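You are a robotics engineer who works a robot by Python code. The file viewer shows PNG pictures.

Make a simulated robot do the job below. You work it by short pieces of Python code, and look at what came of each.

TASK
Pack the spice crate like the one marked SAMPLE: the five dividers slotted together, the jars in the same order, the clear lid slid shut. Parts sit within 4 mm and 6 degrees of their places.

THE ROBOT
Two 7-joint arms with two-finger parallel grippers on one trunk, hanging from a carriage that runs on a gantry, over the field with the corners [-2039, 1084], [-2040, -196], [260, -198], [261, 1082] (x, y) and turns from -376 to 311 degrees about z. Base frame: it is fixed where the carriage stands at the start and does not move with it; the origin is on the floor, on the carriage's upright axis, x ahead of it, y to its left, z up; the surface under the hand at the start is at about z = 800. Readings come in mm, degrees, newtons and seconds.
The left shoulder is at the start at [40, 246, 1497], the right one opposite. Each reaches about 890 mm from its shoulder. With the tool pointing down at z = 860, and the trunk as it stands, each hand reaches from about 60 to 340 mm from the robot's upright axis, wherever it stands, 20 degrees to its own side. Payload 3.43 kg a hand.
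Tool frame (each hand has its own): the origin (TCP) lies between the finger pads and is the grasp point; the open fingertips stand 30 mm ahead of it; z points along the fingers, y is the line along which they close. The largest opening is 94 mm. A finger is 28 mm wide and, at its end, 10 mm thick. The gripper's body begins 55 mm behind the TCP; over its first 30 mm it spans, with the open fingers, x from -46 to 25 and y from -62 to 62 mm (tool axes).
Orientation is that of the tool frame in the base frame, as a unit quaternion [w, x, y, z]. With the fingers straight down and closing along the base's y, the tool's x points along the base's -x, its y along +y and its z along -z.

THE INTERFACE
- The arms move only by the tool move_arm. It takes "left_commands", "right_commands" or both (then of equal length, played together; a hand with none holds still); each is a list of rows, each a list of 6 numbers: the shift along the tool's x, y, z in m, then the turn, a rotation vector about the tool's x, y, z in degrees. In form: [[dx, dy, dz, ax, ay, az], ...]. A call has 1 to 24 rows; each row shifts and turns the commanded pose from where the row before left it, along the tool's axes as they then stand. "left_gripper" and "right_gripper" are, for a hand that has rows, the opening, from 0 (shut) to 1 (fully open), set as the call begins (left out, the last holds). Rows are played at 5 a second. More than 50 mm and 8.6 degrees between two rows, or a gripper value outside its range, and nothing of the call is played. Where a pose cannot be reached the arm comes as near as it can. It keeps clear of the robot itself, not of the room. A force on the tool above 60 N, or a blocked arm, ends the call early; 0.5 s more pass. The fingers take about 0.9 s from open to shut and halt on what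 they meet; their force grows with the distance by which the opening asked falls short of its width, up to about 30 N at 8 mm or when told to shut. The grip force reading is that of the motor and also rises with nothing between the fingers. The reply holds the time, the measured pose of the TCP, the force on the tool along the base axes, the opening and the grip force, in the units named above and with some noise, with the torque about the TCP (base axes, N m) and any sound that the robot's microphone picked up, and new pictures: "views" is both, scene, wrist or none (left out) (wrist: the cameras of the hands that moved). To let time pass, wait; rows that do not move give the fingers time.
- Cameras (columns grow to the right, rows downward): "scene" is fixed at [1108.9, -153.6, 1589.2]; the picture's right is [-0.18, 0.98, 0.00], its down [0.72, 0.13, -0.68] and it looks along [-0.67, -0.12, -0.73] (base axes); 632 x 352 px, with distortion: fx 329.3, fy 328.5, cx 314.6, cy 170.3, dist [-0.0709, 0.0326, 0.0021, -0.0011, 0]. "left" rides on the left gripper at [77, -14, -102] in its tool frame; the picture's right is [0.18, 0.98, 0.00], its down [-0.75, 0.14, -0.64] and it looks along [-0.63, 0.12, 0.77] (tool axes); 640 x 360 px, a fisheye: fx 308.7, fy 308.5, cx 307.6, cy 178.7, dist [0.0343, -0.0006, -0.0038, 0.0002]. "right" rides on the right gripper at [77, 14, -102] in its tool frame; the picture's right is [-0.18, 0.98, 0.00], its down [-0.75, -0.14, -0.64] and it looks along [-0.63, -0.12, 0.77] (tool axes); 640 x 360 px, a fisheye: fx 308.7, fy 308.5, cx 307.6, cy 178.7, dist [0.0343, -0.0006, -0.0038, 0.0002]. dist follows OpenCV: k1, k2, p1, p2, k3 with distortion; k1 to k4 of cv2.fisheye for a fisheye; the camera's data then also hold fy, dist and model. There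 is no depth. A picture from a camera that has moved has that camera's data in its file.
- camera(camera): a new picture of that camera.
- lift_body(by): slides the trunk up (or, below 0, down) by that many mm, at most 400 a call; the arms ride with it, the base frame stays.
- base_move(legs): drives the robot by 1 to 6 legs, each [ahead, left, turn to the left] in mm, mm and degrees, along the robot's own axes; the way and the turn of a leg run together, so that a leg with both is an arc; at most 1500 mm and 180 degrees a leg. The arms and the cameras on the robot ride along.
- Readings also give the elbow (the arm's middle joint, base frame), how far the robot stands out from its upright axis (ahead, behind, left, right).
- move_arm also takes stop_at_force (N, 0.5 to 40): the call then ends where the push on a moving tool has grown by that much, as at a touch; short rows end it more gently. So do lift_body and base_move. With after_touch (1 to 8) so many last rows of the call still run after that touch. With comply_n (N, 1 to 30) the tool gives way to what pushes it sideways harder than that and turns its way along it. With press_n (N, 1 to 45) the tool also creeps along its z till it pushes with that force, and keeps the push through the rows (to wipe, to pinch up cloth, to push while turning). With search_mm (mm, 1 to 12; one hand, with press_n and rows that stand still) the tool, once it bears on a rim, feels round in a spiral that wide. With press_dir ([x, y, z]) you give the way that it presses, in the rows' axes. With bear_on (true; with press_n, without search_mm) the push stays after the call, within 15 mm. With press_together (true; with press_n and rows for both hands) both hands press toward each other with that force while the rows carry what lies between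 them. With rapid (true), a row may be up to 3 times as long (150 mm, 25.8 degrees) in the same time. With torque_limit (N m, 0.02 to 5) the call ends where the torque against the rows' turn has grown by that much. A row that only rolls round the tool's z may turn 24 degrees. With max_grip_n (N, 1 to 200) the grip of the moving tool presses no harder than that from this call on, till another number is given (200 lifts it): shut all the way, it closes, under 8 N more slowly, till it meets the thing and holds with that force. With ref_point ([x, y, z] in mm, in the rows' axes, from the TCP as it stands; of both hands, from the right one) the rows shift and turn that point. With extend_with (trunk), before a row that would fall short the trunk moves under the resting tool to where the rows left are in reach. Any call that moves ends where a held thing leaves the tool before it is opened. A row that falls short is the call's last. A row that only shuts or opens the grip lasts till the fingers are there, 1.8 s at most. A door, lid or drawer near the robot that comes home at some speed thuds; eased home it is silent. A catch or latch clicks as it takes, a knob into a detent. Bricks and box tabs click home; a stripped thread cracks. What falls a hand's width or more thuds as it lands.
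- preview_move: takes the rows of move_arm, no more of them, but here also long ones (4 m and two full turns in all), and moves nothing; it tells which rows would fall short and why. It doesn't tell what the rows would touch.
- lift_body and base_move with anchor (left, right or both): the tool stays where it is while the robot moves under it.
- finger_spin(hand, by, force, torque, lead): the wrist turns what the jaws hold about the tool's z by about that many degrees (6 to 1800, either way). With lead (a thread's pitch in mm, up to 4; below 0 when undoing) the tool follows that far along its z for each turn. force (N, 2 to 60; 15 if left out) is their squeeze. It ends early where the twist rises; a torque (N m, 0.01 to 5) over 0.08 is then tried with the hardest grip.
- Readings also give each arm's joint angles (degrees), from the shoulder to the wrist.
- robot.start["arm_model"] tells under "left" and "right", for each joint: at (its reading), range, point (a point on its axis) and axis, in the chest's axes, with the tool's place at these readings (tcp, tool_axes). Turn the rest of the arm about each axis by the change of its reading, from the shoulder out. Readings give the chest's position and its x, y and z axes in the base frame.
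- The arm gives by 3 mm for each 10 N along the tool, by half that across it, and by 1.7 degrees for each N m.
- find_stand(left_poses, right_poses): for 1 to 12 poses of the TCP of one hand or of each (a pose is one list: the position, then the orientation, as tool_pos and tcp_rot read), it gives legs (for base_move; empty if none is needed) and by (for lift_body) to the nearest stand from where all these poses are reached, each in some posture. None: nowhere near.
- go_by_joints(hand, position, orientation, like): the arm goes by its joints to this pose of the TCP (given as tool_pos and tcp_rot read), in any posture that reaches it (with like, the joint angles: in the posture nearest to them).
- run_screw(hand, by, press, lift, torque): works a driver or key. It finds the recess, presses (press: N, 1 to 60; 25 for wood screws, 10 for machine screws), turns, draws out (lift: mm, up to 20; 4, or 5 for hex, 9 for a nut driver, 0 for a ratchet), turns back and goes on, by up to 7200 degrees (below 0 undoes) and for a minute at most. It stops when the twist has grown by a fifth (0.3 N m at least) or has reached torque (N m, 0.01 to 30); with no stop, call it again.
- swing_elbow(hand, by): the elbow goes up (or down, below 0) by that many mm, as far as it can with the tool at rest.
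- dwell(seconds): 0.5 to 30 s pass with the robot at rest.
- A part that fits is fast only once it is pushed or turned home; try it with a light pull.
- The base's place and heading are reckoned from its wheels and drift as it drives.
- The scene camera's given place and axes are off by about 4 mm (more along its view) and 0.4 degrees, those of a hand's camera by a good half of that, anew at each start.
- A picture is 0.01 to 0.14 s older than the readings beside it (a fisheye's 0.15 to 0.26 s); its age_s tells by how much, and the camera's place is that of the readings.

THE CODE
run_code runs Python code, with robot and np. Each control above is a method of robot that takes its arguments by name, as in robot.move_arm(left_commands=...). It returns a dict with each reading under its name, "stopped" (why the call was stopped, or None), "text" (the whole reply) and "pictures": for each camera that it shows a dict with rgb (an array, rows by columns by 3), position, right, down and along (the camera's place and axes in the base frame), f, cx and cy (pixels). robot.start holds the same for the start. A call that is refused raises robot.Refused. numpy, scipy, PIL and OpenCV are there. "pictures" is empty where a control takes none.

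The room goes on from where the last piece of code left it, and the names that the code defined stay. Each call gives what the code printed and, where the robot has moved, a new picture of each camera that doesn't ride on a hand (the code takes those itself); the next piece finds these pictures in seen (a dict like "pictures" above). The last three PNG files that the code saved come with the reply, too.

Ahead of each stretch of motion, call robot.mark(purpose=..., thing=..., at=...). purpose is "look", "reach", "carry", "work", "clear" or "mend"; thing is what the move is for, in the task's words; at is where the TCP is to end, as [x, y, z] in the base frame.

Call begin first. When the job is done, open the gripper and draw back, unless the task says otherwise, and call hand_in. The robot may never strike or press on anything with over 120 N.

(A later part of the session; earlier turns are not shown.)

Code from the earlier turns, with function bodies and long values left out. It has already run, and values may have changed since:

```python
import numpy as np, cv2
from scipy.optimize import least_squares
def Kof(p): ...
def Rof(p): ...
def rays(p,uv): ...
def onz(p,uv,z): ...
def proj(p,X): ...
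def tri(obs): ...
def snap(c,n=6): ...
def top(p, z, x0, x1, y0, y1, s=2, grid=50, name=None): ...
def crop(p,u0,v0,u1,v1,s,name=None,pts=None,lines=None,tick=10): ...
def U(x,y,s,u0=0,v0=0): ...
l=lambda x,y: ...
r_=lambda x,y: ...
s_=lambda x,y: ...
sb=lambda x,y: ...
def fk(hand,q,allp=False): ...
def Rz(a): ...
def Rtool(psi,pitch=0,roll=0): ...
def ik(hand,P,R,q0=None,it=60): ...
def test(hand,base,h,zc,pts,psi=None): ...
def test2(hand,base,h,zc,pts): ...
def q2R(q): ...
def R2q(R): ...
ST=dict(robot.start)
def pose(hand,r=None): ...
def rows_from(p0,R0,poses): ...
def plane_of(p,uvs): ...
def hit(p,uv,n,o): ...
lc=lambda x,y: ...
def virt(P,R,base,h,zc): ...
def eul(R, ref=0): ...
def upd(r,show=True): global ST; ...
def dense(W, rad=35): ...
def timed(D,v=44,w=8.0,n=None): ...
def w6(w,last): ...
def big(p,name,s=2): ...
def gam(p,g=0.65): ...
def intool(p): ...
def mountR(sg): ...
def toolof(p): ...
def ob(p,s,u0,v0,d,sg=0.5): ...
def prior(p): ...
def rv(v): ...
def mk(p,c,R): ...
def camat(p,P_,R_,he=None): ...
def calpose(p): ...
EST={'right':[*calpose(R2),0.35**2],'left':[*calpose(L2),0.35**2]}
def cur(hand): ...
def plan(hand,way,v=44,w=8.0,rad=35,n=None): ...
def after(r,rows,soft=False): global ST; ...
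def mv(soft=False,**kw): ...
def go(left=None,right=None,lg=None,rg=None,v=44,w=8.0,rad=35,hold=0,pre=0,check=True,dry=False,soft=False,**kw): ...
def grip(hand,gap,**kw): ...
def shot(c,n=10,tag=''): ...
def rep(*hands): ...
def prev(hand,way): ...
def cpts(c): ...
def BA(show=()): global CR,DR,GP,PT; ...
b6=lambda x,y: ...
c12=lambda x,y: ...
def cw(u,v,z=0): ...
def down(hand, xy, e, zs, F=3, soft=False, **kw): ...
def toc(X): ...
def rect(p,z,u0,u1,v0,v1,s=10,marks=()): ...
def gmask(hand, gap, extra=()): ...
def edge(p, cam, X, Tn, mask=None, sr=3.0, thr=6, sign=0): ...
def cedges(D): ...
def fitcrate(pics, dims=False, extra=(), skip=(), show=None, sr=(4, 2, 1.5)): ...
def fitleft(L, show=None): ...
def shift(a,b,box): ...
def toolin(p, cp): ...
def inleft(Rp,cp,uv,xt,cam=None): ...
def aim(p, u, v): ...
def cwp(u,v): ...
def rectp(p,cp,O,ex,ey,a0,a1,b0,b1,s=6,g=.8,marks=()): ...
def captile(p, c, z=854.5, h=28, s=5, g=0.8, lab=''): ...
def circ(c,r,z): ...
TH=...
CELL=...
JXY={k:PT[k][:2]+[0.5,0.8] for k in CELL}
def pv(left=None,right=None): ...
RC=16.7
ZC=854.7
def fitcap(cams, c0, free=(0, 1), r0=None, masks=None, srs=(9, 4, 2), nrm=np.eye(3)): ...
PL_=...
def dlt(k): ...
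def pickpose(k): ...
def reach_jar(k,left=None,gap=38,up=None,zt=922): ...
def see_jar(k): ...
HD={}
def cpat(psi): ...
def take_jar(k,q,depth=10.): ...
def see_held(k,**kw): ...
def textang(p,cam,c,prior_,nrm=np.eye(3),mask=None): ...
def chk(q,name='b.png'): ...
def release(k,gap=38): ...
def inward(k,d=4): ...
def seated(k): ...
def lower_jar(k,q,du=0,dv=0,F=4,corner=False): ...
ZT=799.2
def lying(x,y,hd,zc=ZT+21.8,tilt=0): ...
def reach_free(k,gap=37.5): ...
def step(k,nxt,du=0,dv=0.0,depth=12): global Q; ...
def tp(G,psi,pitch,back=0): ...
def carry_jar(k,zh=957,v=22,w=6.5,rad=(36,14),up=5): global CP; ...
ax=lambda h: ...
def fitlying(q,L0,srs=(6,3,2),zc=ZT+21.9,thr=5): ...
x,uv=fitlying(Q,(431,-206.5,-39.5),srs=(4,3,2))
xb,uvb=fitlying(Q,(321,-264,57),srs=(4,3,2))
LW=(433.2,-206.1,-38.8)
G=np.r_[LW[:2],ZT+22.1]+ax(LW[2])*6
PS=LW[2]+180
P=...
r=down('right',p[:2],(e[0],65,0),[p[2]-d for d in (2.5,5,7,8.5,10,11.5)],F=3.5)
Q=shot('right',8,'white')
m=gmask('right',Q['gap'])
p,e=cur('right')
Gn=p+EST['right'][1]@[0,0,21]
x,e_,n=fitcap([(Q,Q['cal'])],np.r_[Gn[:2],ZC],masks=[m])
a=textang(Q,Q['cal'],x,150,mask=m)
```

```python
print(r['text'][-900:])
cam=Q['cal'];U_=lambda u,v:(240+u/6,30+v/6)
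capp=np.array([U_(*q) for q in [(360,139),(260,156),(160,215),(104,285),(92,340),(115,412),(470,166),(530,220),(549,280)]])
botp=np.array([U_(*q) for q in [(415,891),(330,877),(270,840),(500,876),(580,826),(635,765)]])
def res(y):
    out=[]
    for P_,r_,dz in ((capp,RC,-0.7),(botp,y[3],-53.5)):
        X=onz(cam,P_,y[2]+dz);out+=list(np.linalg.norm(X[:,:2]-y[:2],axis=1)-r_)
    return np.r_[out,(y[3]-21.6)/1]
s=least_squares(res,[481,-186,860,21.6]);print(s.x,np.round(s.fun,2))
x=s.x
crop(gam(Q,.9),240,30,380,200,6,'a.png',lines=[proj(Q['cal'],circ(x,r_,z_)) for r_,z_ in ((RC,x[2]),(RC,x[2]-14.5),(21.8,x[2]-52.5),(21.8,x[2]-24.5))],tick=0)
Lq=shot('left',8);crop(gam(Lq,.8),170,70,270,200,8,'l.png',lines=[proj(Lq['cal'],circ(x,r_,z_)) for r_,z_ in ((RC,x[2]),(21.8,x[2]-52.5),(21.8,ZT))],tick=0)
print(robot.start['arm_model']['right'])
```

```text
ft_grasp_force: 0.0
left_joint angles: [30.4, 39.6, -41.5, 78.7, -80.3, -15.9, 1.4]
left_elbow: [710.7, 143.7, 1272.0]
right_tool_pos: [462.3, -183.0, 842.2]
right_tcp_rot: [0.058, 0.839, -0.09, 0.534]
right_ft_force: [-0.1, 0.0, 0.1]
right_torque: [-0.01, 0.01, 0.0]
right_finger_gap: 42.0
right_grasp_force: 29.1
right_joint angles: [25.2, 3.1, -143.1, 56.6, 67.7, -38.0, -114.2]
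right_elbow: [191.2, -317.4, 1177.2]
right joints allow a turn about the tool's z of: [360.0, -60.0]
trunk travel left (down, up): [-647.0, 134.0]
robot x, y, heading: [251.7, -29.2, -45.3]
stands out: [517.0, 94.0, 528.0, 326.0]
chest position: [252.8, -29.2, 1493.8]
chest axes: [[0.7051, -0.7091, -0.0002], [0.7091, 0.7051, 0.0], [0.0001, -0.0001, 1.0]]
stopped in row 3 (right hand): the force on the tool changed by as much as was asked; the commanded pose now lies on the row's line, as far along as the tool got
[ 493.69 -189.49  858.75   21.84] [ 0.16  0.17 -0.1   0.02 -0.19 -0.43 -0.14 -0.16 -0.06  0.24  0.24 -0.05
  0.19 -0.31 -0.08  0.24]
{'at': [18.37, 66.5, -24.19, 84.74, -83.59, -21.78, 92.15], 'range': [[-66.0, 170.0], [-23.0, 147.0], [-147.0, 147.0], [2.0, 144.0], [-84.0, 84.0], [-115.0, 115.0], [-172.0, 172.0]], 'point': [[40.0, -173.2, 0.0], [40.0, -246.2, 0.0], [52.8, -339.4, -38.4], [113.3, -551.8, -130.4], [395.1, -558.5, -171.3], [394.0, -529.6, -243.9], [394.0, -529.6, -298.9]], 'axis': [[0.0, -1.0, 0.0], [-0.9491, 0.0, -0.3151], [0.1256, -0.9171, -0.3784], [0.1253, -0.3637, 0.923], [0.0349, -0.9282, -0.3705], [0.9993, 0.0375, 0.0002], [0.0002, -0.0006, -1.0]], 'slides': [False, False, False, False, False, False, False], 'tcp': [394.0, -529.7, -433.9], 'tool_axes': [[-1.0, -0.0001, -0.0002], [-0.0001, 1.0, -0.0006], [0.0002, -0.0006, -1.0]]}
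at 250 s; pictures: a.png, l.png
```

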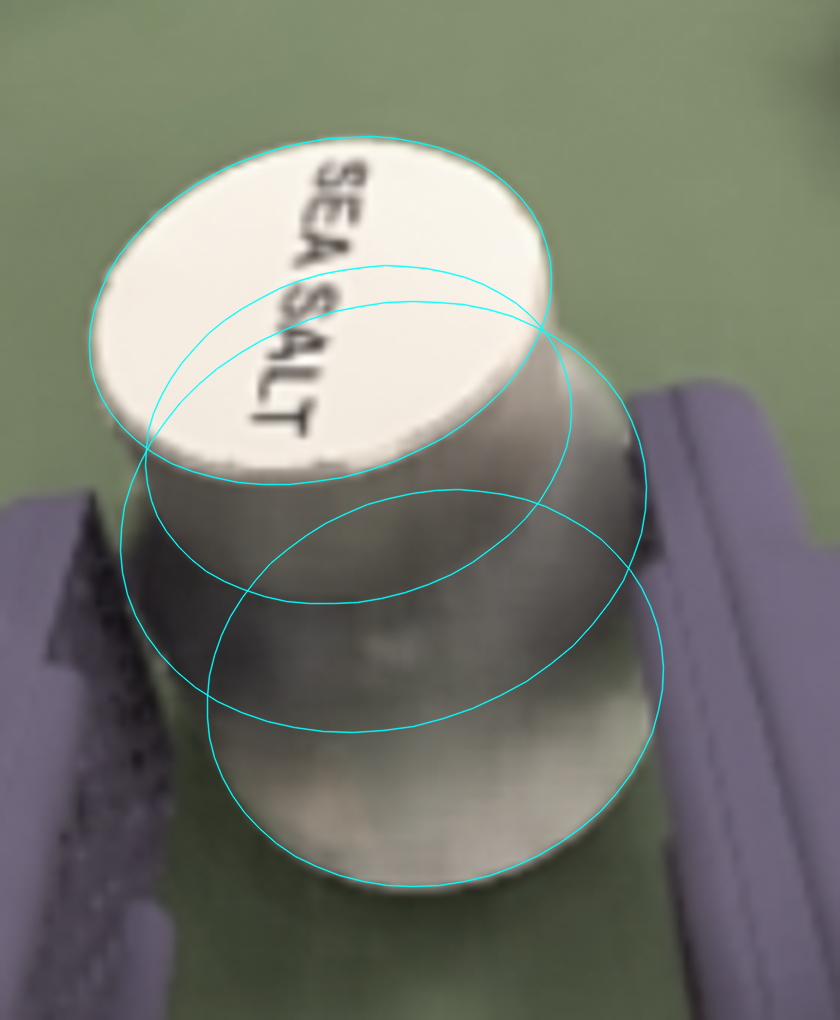

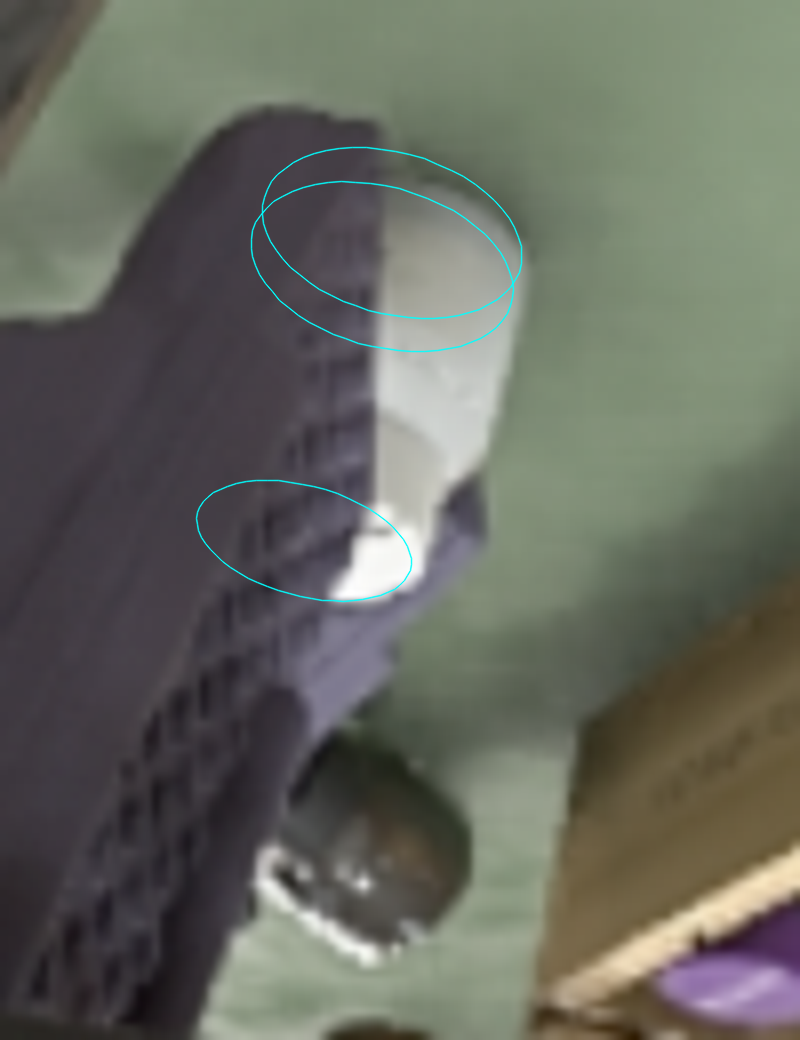

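```python
grip('right',54);rep('right')
Q=shot('right',8,'white');m=gmask('right',Q['gap'])
x,e_,n=fitcap([(Q,Q['cal'])],np.r_[495.5,-190,ZC],masks=[m]);a=textang(Q,Q['cal'],x,150,mask=m);print(x,e_,n,a)
crop(gam(Q,.9),240,30,380,200,6,'a.png',lines=[proj(Q['cal'],circ(x,r_,z_)) for r_,z_ in ((RC,ZC),(21.8,ZT+3),(21.8,ZT+31))],tick=0)
```

```text
right t 250.6 p [ 462.16 -182.29  841.91] e [167.75  64.94  -0.1 ] F [0.4, 0.2, 0.0] T [0.03, 0.04, 0.03] gap 54.1 0.1 q [25.1, 3.2, -143.1, 56.6, 67.8, -38.0, -114.3] innov [array([-0.48,  0.05,  0.11])]
[ 493.22 -189.87  854.7    16.7 ] 0.2576186288365524 72 154.70017923147466
at 251 s; pictures: scene, a.png
```

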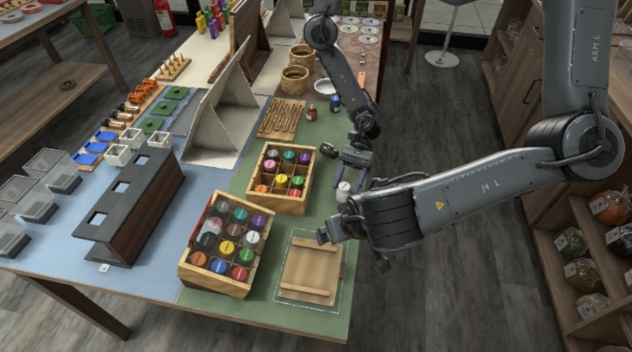

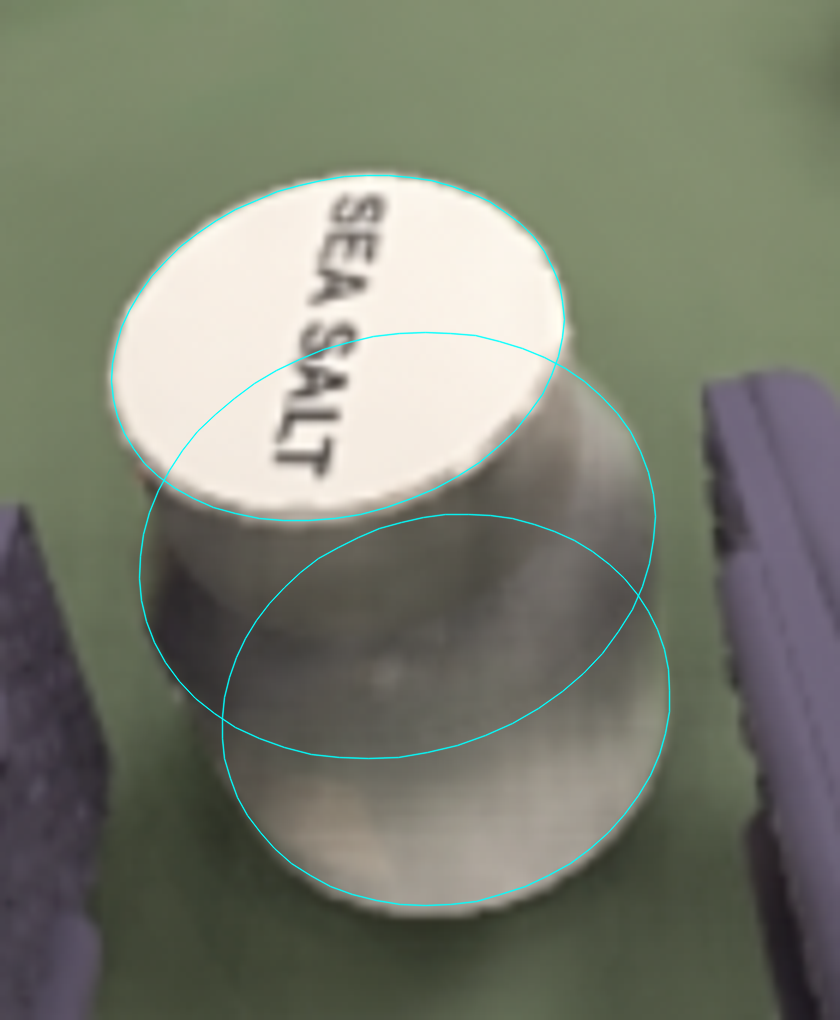

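```python
JXY['white']=x[:2].copy();TH['white']=a;PL_['white']=(84,-3.0)
xy,pk=pickpose('white');print(xy,pk)
p,e=cur('right');Gn=p+EST['right'][1]@[0,0,21]
def gpath(W,rad,v,w,hold=3):
    T=timed(dense(W,rad),v=v,w=w);P=[tp(t[:3],t[3],t[4]) for t in T]
    rows=rows_from(*EST['right'][:2],[(np.array(q[:3]),Rtool(*q[3:])) for q in P])+[[0.]*6]*hold
    t=robot.preview_move(right_commands=rows[:24])['text'];print(len(rows),t)
    if 'every row' not in t or len(rows)>24: raise RuntimeError('no')
    return rows
rows=gpath([np.r_[Gn,e[0],65,0],np.r_[Gn+[0,0,50],e[0]-4,48,0],np.r_[xy,888,pk+12,4,0],np.r_[xy,878,pk,0,0]],[12,6],20,7.8)
robot.mark(purpose='reach',thing='sea salt jar',at=[xy[0],xy[1],872.7])
mv(right_commands=rows);rep('right')
Q=see_jar('white')
```

```text
[ 491.66 -192.43] 58.70017923147465
22 every row is in reach
right t 255.1 p [ 492.48 -192.41  899.36] e [58.85  0.02 -0.05] F [0.0, 0.6, 0.2] T [-0.05, -0.01, 0.03] gap 54.1 0.1 q [-2.9, -9.4, -51.4, 78.3, 53.6, -79.8, -105.7] innov [array([0.94, 0.03, 0.41])]
white cap [ 493.24 -189.26] moved [0.02 0.61] res 0.22 62 text 155.2 154.70017923147466
at 255 s; pictures: scene, j.png
```

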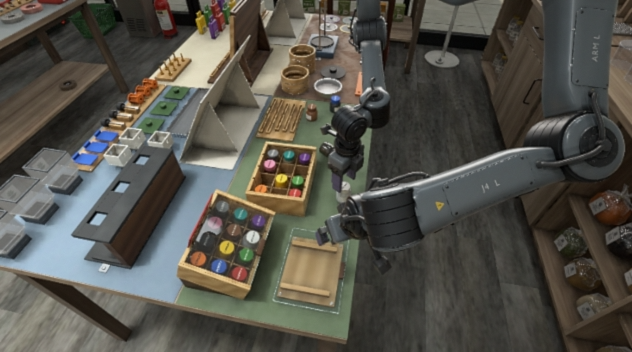

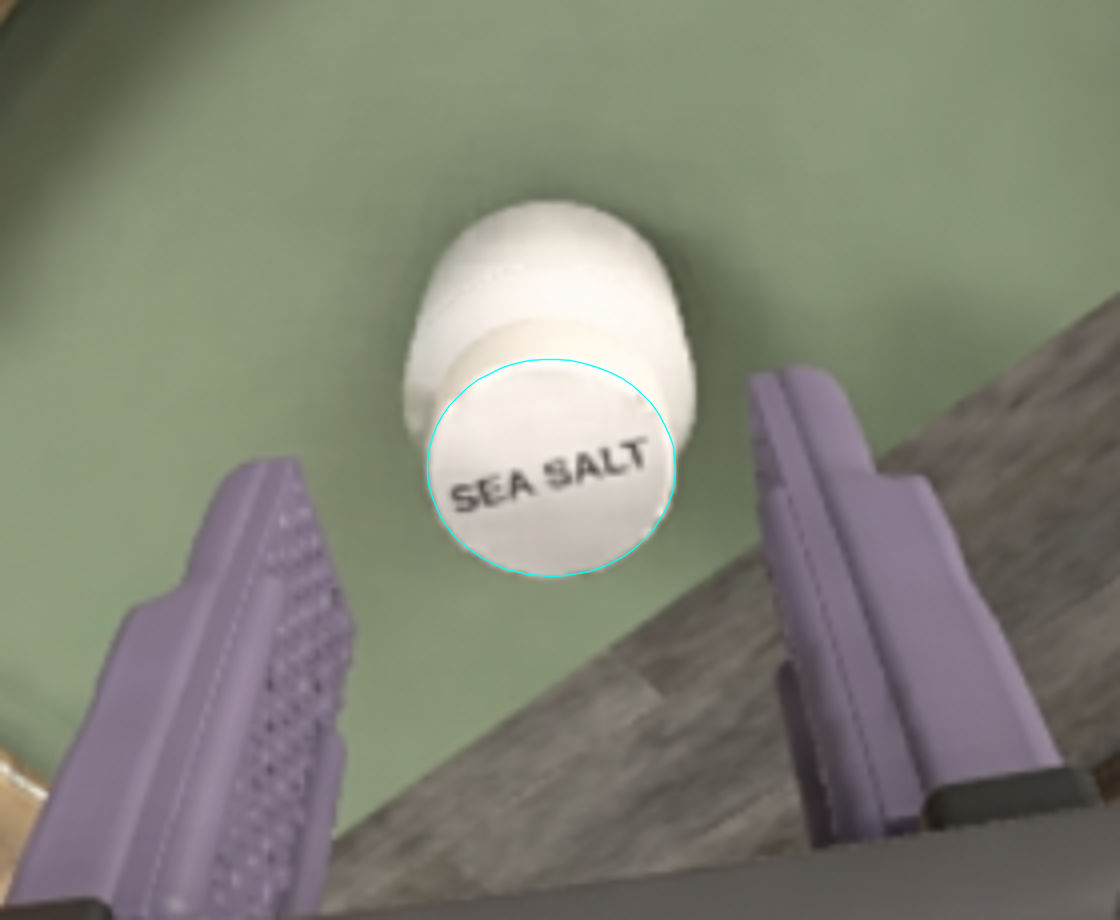

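```python
def take_jar(k,q,depth=12.,N=12):
    JXY[k]=q['cap'][:2].copy();TH[k]=q['ang'];xy,pk=pickpose(k);p,e=cur('right')
    if abs(pk-e[0])>3: pk=e[0]+np.clip(pk-e[0],-3,3);xy=JXY[k]-(Rtool(pk)@[PL_[k][1],0,0])[:2]
    z=ZC-depth+30
    P=[(np.r_[xy,zz],Rtool(pk)) for zz in (p[2]-3,p[2]-9,z+6,z)]
    mv(right_commands=rows_from(*EST['right'][:2],P),right_gripper=44/94)
    grip('right',0,max_grip_n=N);rep('right')
    HD[k]=dict(z=EST['right'][0][2]-ZC,turn=TH[k]-cur('right')[1][0])
c_=cwp(*CELL['white'])
t=pv(right=[(492,-192,872,59),(492,-192,962,59),(c_[0],c_[1]-3,957,85),(c_[0],c_[1]-3,877,85)]);print(t,ST['right_elbow'])
if 'every row' in t:
    take_jar('white',Q,12)
    print(ST['right_finger_gap'],ST['right_grasp_force'])
    if 31.5<ST['right_finger_gap']<34.2 and ST['right_grasp_force']>8:
        Q=carry_jar('white',v=22);chk(Q)
```

```text
every row is in reach [160.2, -179.5, 1165.1]
right t 257.9 p [ 491.18 -192.24  872.89] e [59.29  0.09 -0.01] F [0.4, 0.7, 0.2] T [0.0, 0.0, 0.03] gap 33.0 11.1 q [-3.1, -7.1, -49.8, 76.3, 34.7, -77.7, -88.8] innov [array([-0.51, -0.28,  0.04])]
33.0 11.1
right t 261.0 p [ 449.21 -328.31  956.77] e [85.12  0.06  0.1 ] F [0.4, 0.1, 0.4] T [-0.04, 0.03, 0.01] gap 33.0 11.0 q [-3.8, 4.6, -35.4, 99.5, 21.9, -94.0, -116.4] innov [array([-0.45,  0.73, -0.28])]
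white in hand [-2.59 -0.39 18.19] res 0.26 43 text 96.1 95.9
t 261.0 crate [ 476.75 -376.98    1.43   -0.66    0.      0.01] sd [0.2  0.17 0.06] tool in crate [-26.33  49.34 956.11] [83.69  0.06  0.09] {'L': (16, 0.0), 'R': (37, -0.01), 'Fo': (23, 0.03), 'Fi': (26, -0.05), 'Eo': (6, 0.33)}
at 261 s; pictures: scene, a.png, j.png, b.png
```

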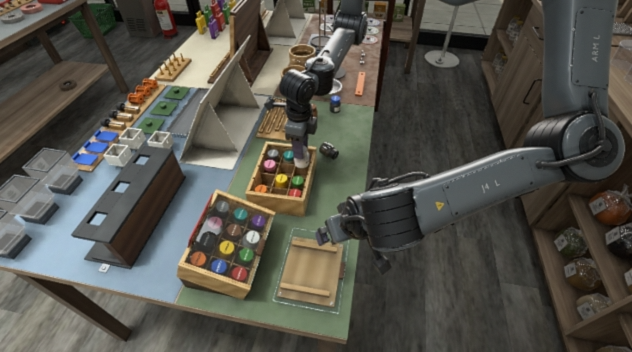

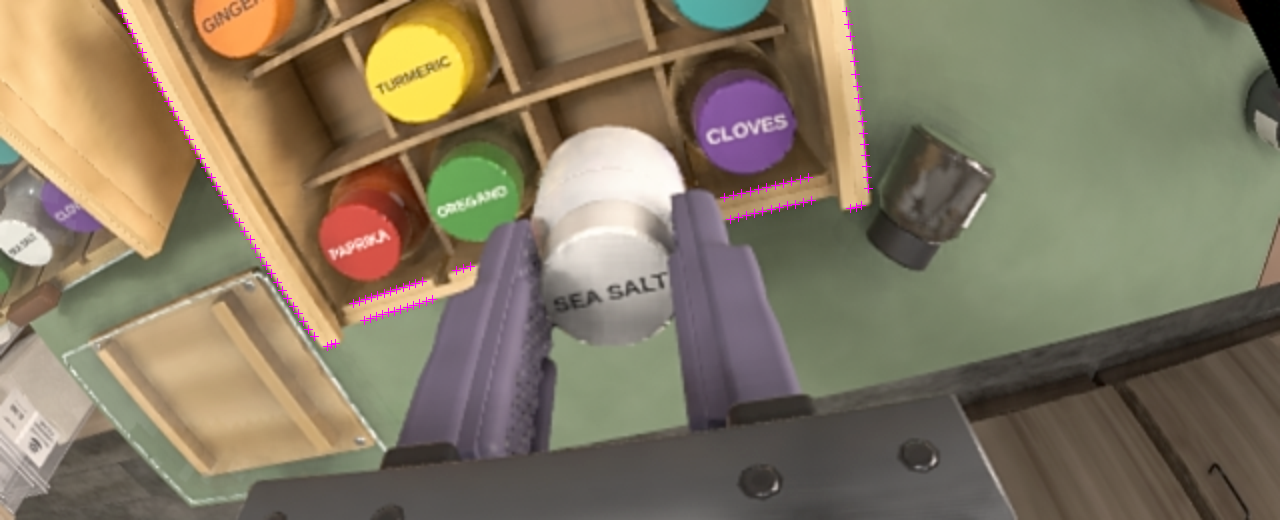

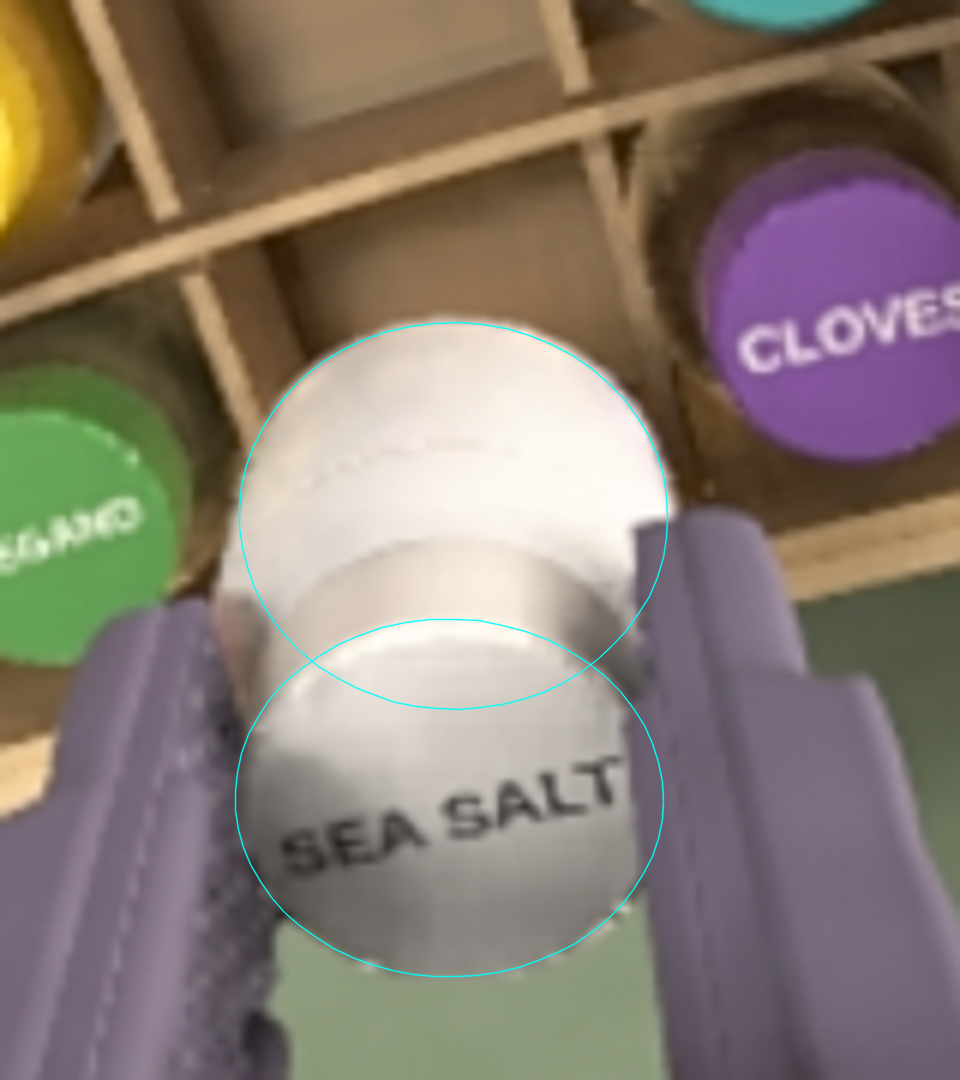

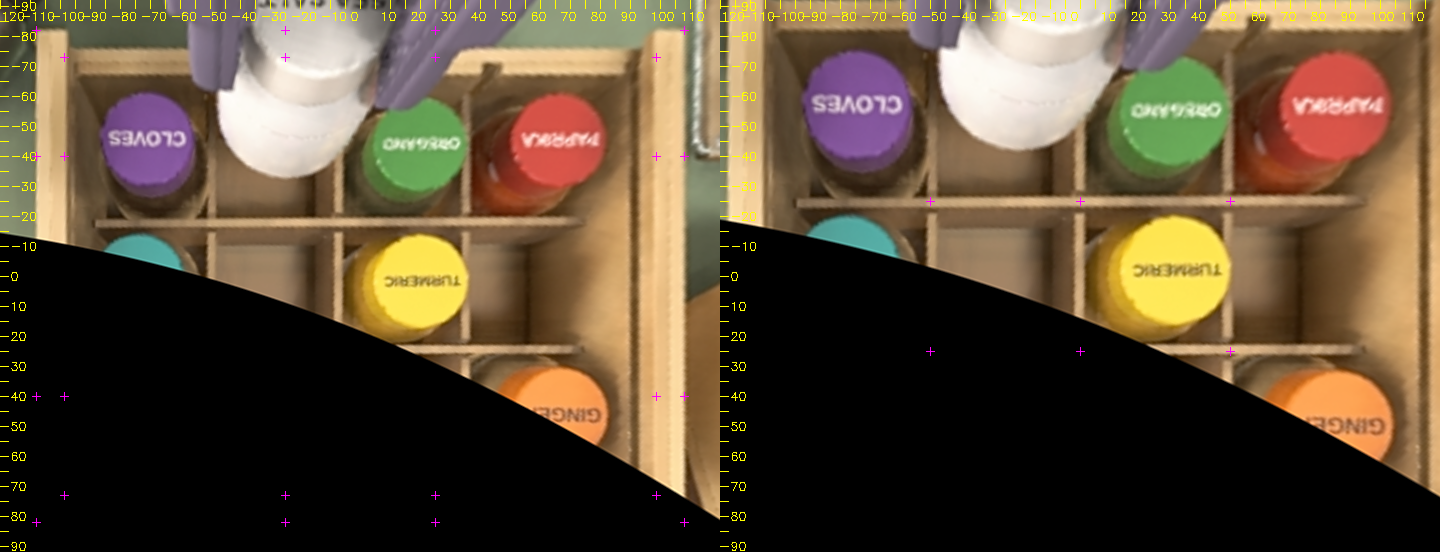

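```python
xb,uvb=fitlying(Q,(319,-265,57),srs=(4,3,2))
crop(gam(Q,.7),410,40,520,150,9,'a.png',lines=[proj(Q['cal'],l_) for l_ in lying(*xb)],pts=uvb,tick=0)
LB=tuple(xb)
G=np.r_[LB[:2],ZT+22.1]+ax(LB[2])*0
c_=cwp(*CELL['white'])
for PS,a0 in ((LB[2],45),(LB[2],35),(LB[2]+180,-45)):
  a1=a0-90*np.sign(a0)
  for G2,ps2 in (((330,-245),PS),((340,-225),PS+25),((330,-245),PS-30)):
    G2=np.r_[G2,ZT+22];pre=tp(G,PS,a0,45)
    way=[(c_[0],c_[1],878,85),(c_[0],c_[1],932,85),(pre[0]+8,pre[1]-8,932,PS,a0*.7,0),pre,tp(G,PS,a0),tp(G+[0,0,25],PS,a0*.85),tp(G2+[0,0,20],ps2,a1*.8),tp(G2,ps2,a1),tp(G2+[0,0,50],ps2,a1*.6),(G2[0],G2[1],899,ps2)]
    print(round(PS),a0,G2,round(ps2),pv(right=way)[:150])
```

```text
lying [ 319.27 -268.93   58.75] 0.43221193735193875 61
59 45 [ 330.  -245.   821.2] 59 right hand would fall short: row 4 (row 4: the arm would meet the robot's body; short by 65.0 mm and 14.0 degrees; another posture of the arm reaches 
59 45 [ 340.  -225.   821.2] 84 right hand would fall short: row 4, 7 (row 4: the arm would meet the robot's body; short by 65.0 mm and 14.0 degrees; another posture of the arm reach
59 45 [ 330.  -245.   821.2] 29 right hand would fall short: row 4 (row 4: the arm would meet the robot's body; short by 65.0 mm and 14.0 degrees; another posture of the arm reaches 
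59 35 [ 330.  -245.   821.2] 59 right hand would fall short: row 7 (row 7: the arm would meet the robot's body; short by 4.0 mm and 31.0 degrees; another posture of the arm reaches t
59 35 [ 340.  -225.   821.2] 84 right hand would fall short: row 7 (row 7: the arm would meet the robot's body; short by 10.0 mm and 30.0 degrees; another posture of the arm reaches 
59 35 [ 330.  -245.   821.2] 29 every row is in reach
239 -45 [ 330.  -245.   821.2] 239 right hand would fall short: row 3 (row 3: joint 6, 7 at its end (1 is at the shoulder); short by 8.0 mm and 9.0 degrees; another posture of the arm r
239 -45 [ 340.  -225.   821.2] 264 right hand would fall short: row 3 (row 3: joint 6, 7 at its end (1 is at the shoulder); short by 8.0 mm and 9.0 degrees; another posture of the arm r
239 -45 [ 330.  -245.   821.2] 209 right hand would fall short: row 3 (row 3: joint 6, 7 at its end (1 is at the shoulder); short by 8.0 mm and 9.0 degrees; another posture of the arm r
at 261 s; pictures: scene, a.png
```

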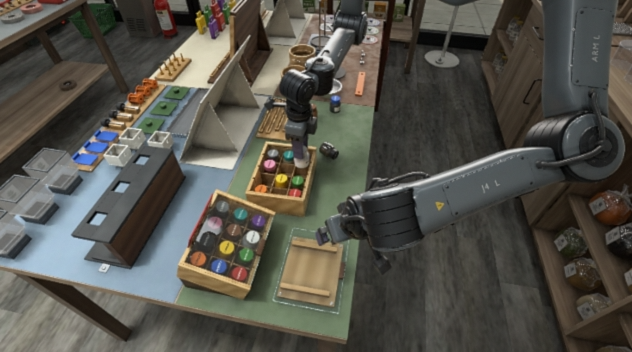

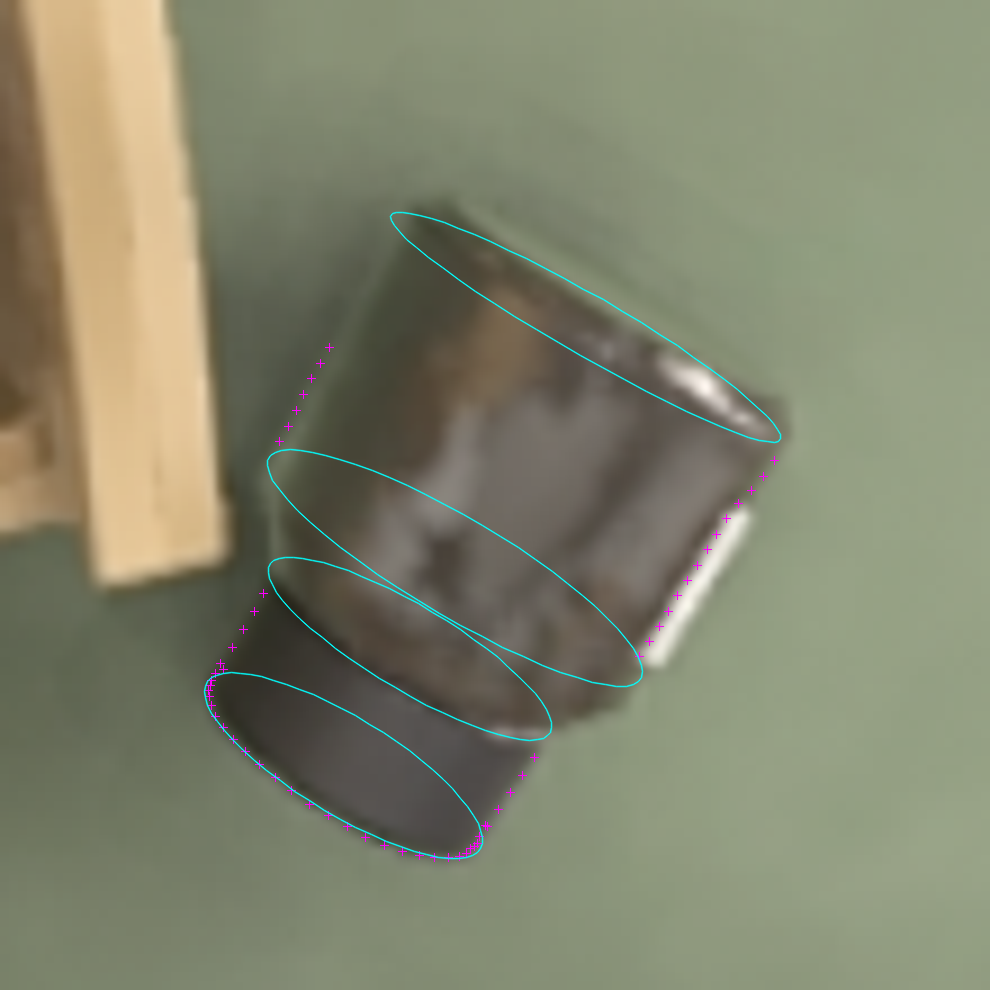

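```python
PS=LB[2];a0=43;a1=a0-90;G=np.r_[LB[:2],ZT+22.1]+ax(LB[2])*1;G2=np.r_[330,-232,ZT+23];ps2=27
pre=tp(G+[-3,-6,46],PS,a0)
way=[(c_[0],c_[1],878,85),(c_[0],c_[1],928,85),(pre[0]+10,pre[1]-15,930,PS+4,a0*.7,0),pre,tp(G,PS,a0),tp(G+[0,0,22],PS,a0*.85),tp(G2+[0,0,20],ps2,a1*.8),tp(G2,ps2,a1),tp(G2+[0,0,55],ps2,a1*.6),(G2[0],G2[1],899,ps2+83),(G2[0],G2[1],873,ps2+83),(G2[0],G2[1],962,ps2+83),(502,-423,957,85),(502,-423,877,85)]
t=pv(right=way);print(t)
lower_jar('white',Q,-0.1,0.2)
if seated('white'):
    release('white',37.5)
    if 'every row' in t:
        p,e=cur('right')
        robot.mark(purpose='mend',thing='pepper jar',at=[float(x) for x in tp(G,PS,a0)[:3]])
        go(right=[(p[0],p[1],928,e[0]),(pre[0]+10,pre[1]-15,930,PS+4,a0*.7,0),pre],rad=[16,24],hold=3,v=36)
        rep('right')
        Q=shot('right',8)
        xb,uvb=fitlying(Q,LB,srs=(5,3,2))
        crop(gam(Q,.7),200,0,420,200,5,'a.png',lines=[proj(Q['cal'],l_) for l_ in lying(*xb)],pts=uvb,tick=0)
```

```text
right hand would fall short: row 4, 7 (row 4: the arm would meet the robot's body; short by 14.0 mm and 4.0 degrees; another posture of the arm reaches the last pose; with extend_with the robot looks for a place from which the rows are in reach)
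STOPPED: stopped in row 21 (right hand): the force on the tool changed by as much as was asked; the commanded pose now lies on the row's line, as far along as the tool got
jar bottom at 805.0
right t 265.9 p [ 449.77 -328.87  878.86] e [85.5   0.08  0.1 ] F [0.5, 0.1, 0.6] T [0.01, 0.02, 0.0] gap 33.0 11.1 q [-4.7, -1.2, -29.9, 84.9, 21.7, -80.7, -122.4] innov [array([-0.43,  1.13,  3.17])]
released 42.8 [0.9, -0.8, -0.2]
at 267 s; pictures: scene
```

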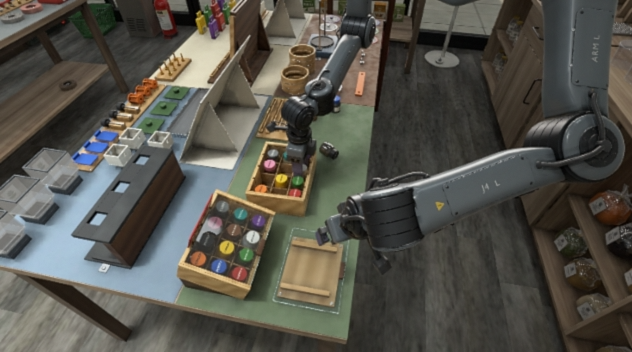

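```python
r=robot.camera(camera='right');rep('right')
p,e=cur('right')
def trial(PS,a0,G2,ps2,off,pk,mid=None):
    a1=a0-90*np.sign(a0);G=np.r_[LB[:2],ZT+22.1]+ax(LB[2])*(1 if abs(a0)>40 else 6);G2=np.r_[G2,ZT+23]
    pre=tp(G+off,PS,a0)
    way=[(p[0],p[1],928,e[0]),((p[0]+pre[0])/2,(p[1]+pre[1])/2,930,(PS+e[0])/2,a0*.35,0),(pre[0]+5,pre[1]-10,925,PS,a0*.7,0),pre,tp(G,PS,a0)]
    for f in (0.1,0.3,0.5,0.7,0.9): way.append(tp(G+(G2-G)*f+[0,0,20],PS+(ps2-PS)*f,a0+(a1-a0)*f))
    way+=[tp(G2,ps2,a1),tp(G2+[0,0,55],ps2,a1*.6),(G2[0],G2[1],905,(ps2+pk)/2,a1*.2,0),(G2[0],G2[1],899,pk),(G2[0],G2[1],873,pk),(G2[0],G2[1],962,pk),(502,-423,957,85),(502,-423,877,85)]
    print(round(PS),a0,G2[:2],round(ps2),pv(right=way)[:130])
for a0 in (42,38,35):
    for G2,ps2 in (((330,-232),27),((330,-232),0),((380,-215),10),((290,-250),20)):
        trial(LB[2],a0,G2,ps2,np.array([-6,-10,42]),ps2+83)
for a0 in (-45,-35,-25):
    for PS_,G2,ps2 in ((LB[2]+180,(380,-200),185),(LB[2]-180,(380,-200),-170)):
        trial(PS_,a0,G2,ps2,np.array([0,0,42]),ps2-90 if ps2>0 else ps2+90)
```

```text
right t 267.1 p [ 449.74 -328.87  878.83] e [85.5   0.08  0.09] F [0.9, -0.8, -0.2] T [0.03, 0.03, 0.04] gap 42.8 0.2 q [-4.7, -1.2, -29.9, 84.9, 21.7, -80.7, -122.4] innov [array([-0.07, -0.01, -0.06])]
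59 42 [ 330. -232.] 27 right hand would fall short: row 9 (row 9: the arm would meet the robot's body; short by 3.0 mm and 9.0 degrees; another posture o
59 42 [ 330. -232.] 0 right hand would fall short: row 9 (row 9: the arm would meet the robot's body; short by 4.0 mm and 13.0 degrees; another posture 
59 42 [ 380. -215.] 10 right hand would fall short: row 9 (row 9: the arm would meet the robot's body; short by 5.0 mm and 10.0 degrees; another posture 
59 42 [ 290. -250.] 20 right hand would fall short: row 9 (row 9: the arm would meet the robot's body; short by 7.0 mm and 13.0 degrees; another posture 
59 38 [ 330. -232.] 27 every row is in reach
59 38 [ 330. -232.] 0 every row is in reach
59 38 [ 380. -215.] 10 every row is in reach
59 38 [ 290. -250.] 20 every row is in reach
59 35 [ 330. -232.] 27 every row is in reach
59 35 [ 330. -232.] 0 every row is in reach
59 35 [ 380. -215.] 10 every row is in reach
59 35 [ 290. -250.] 20 every row is in reach
239 -45 [ 380. -200.] 185 every row is in reach
-121 -45 [ 380. -200.] -170 right hand would fall short: row 9 (row 9: the arm would meet the robot's body; short by 3.0 mm and 6.0 degrees; another posture o
239 -35 [ 380. -200.] 185 every row is in reach
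-121 -35 [ 380. -200.] -170 every row is in reach
239 -25 [ 380. -200.] 185 every row is in reach
-121 -25 [ 380. -200.] -170 every row is in reach
at 267 s; pictures: scene
```

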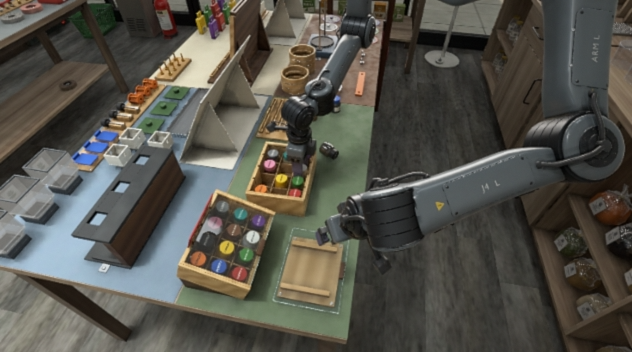

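```python
PS=LB[2];a0=38;a1=a0-90;G=np.r_[LB[:2],ZT+22.1]+ax(LB[2])*5
pre=tp(G+[-6,-10,46],PS,a0)
robot.mark(purpose='mend',thing='pepper jar',at=[float(x) for x in tp(G,PS,a0)[:3]])
go(right=[(p[0],p[1],926,e[0]),(pre[0]+12,pre[1]-12,924,PS+3,a0*.75,0),pre],rad=[16,22],hold=3,v=34)
rep('right')
Q=shot('right',8)
xb,uvb=fitlying(Q,LB,srs=(5,3,2))
crop(gam(Q,.7),200,0,420,200,5,'a.png',lines=[proj(Q['cal'],l_) for l_ in lying(*xb)],pts=uvb,tick=0)
big(gam(Q,.8),'r.png')
```

```text
right t 269.5 p [ 323.61 -264.66  884.49] e [58.87 38.02 -0.24] F [0.0, -0.9, 0.2] T [0.03, -0.01, -0.03] gap 38.2 0.1 q [21.9, 16.2, -103.3, 85.7, 44.3, -109.7, -54.4] innov [array([ 1.25, -1.28,  0.78])]
lying [ 312.28 -263.5    58.11] 0.4738106822436263 22
at 270 s; pictures: scene, a.png, r.png
```

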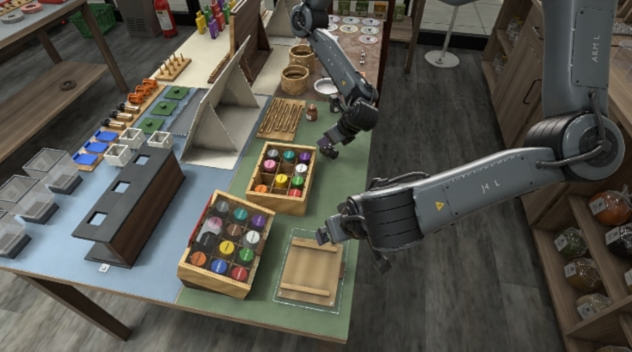

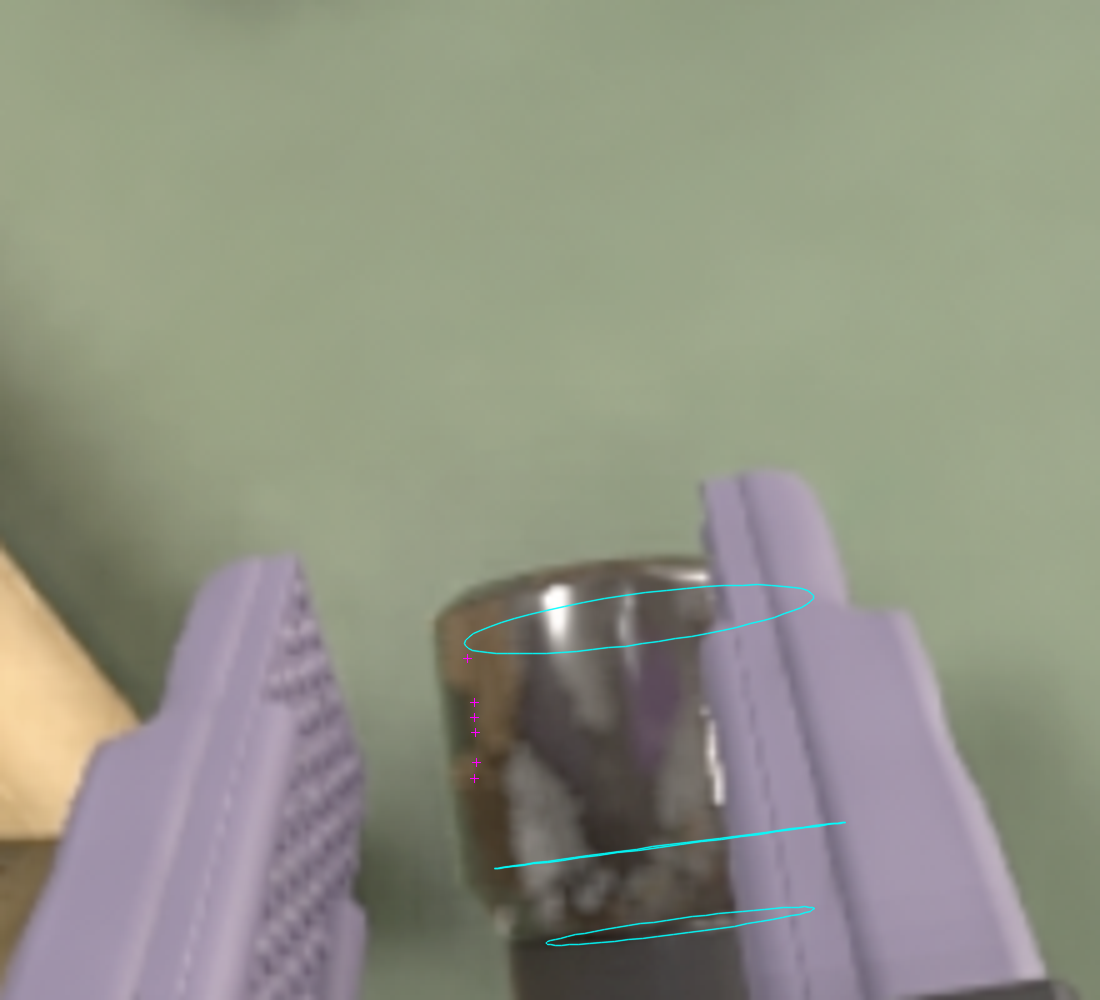

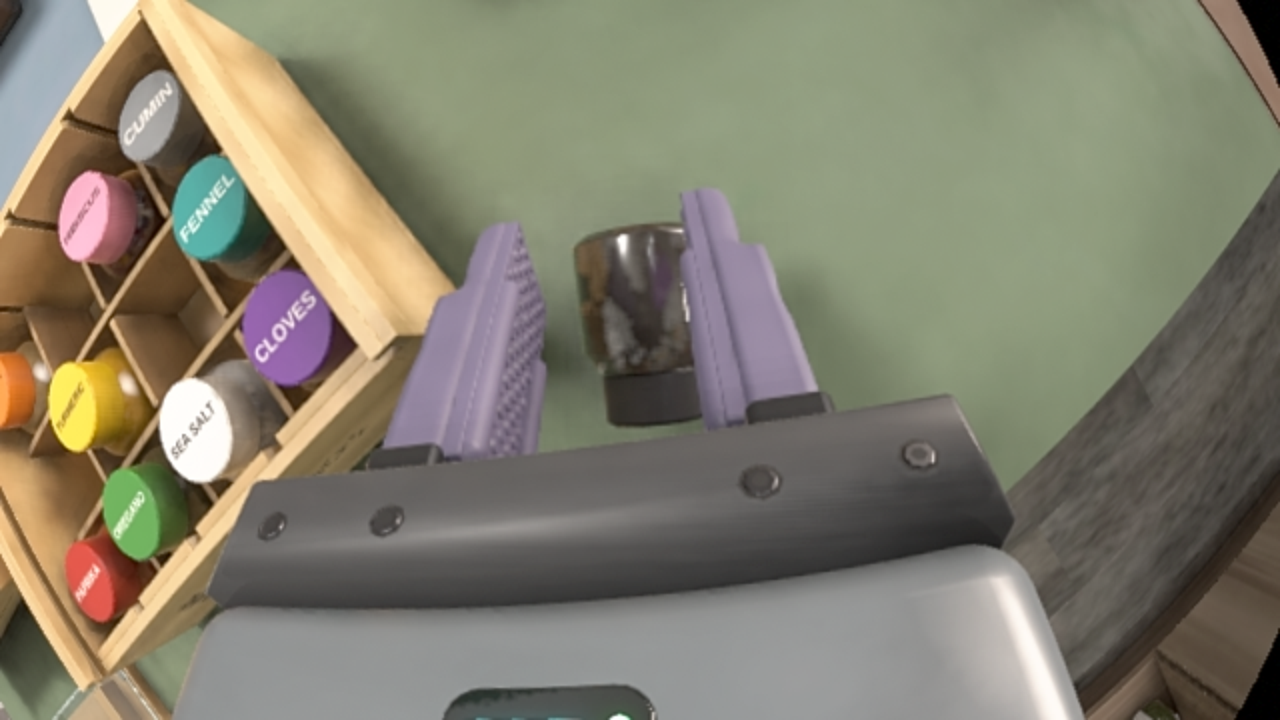

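```python
cam=Q['cal']
pts_=np.array([(200+u/5,v/5) for u,v in [(437,640),(447,730),(455,800),(463,870),(510,950),(514,995)]])
X=onz(cam,pts_,822);print(X, (X[:,:2]-[319.3,-268.9])@ax(58.7-90)[:2],(X[:,:2]-[319.3,-268.9])@ax(58.7)[:2])
X=onz(cam,np.array([(200+620/5,935/5),(325,212)]),837);print((X[:,:2]-[319.3,-268.9])@ax(58.7)[:2])
CP=cpat(59);Qc=dict(Q);fitcrate([Qc],show='b.png')
crop(gam(Q,.7),240,90,400,230,7,'a.png',lines=[proj(Q['cal'],l_) for l_ in lying(*LB)],tick=0)
```

```text
[[ 322.95 -293.64  822.  ]
 [ 329.16 -284.08  822.  ]
 [ 333.94 -276.69  822.  ]
 [ 338.72 -269.33  822.  ]
 [ 340.5  -257.93  822.  ]
 [ 343.7  -253.28  822.  ]] [15.97 16.31 16.56 16.82 12.42 12.73] [-19.24  -7.85   0.95   9.72  20.39  26.02]
[19.53 33.8 ]
t 269.5 crate [ 474.41 -376.54    1.32   -0.04   -0.06    0.07] sd [0.1  0.07 0.04] tool in crate [-148.19  115.32  884.45] [57.55 38.11 -0.26] {'L': (35, 0.03), 'R': (14, -0.2), 'Bo': (24, -0.03), 'Bi': (24, 0.11), 'Fo': (37, 0.09), 'Fi': (48, -0.08), 'Eo': (6, 0.05)}
at 270 s; pictures: b.png, a.png
```

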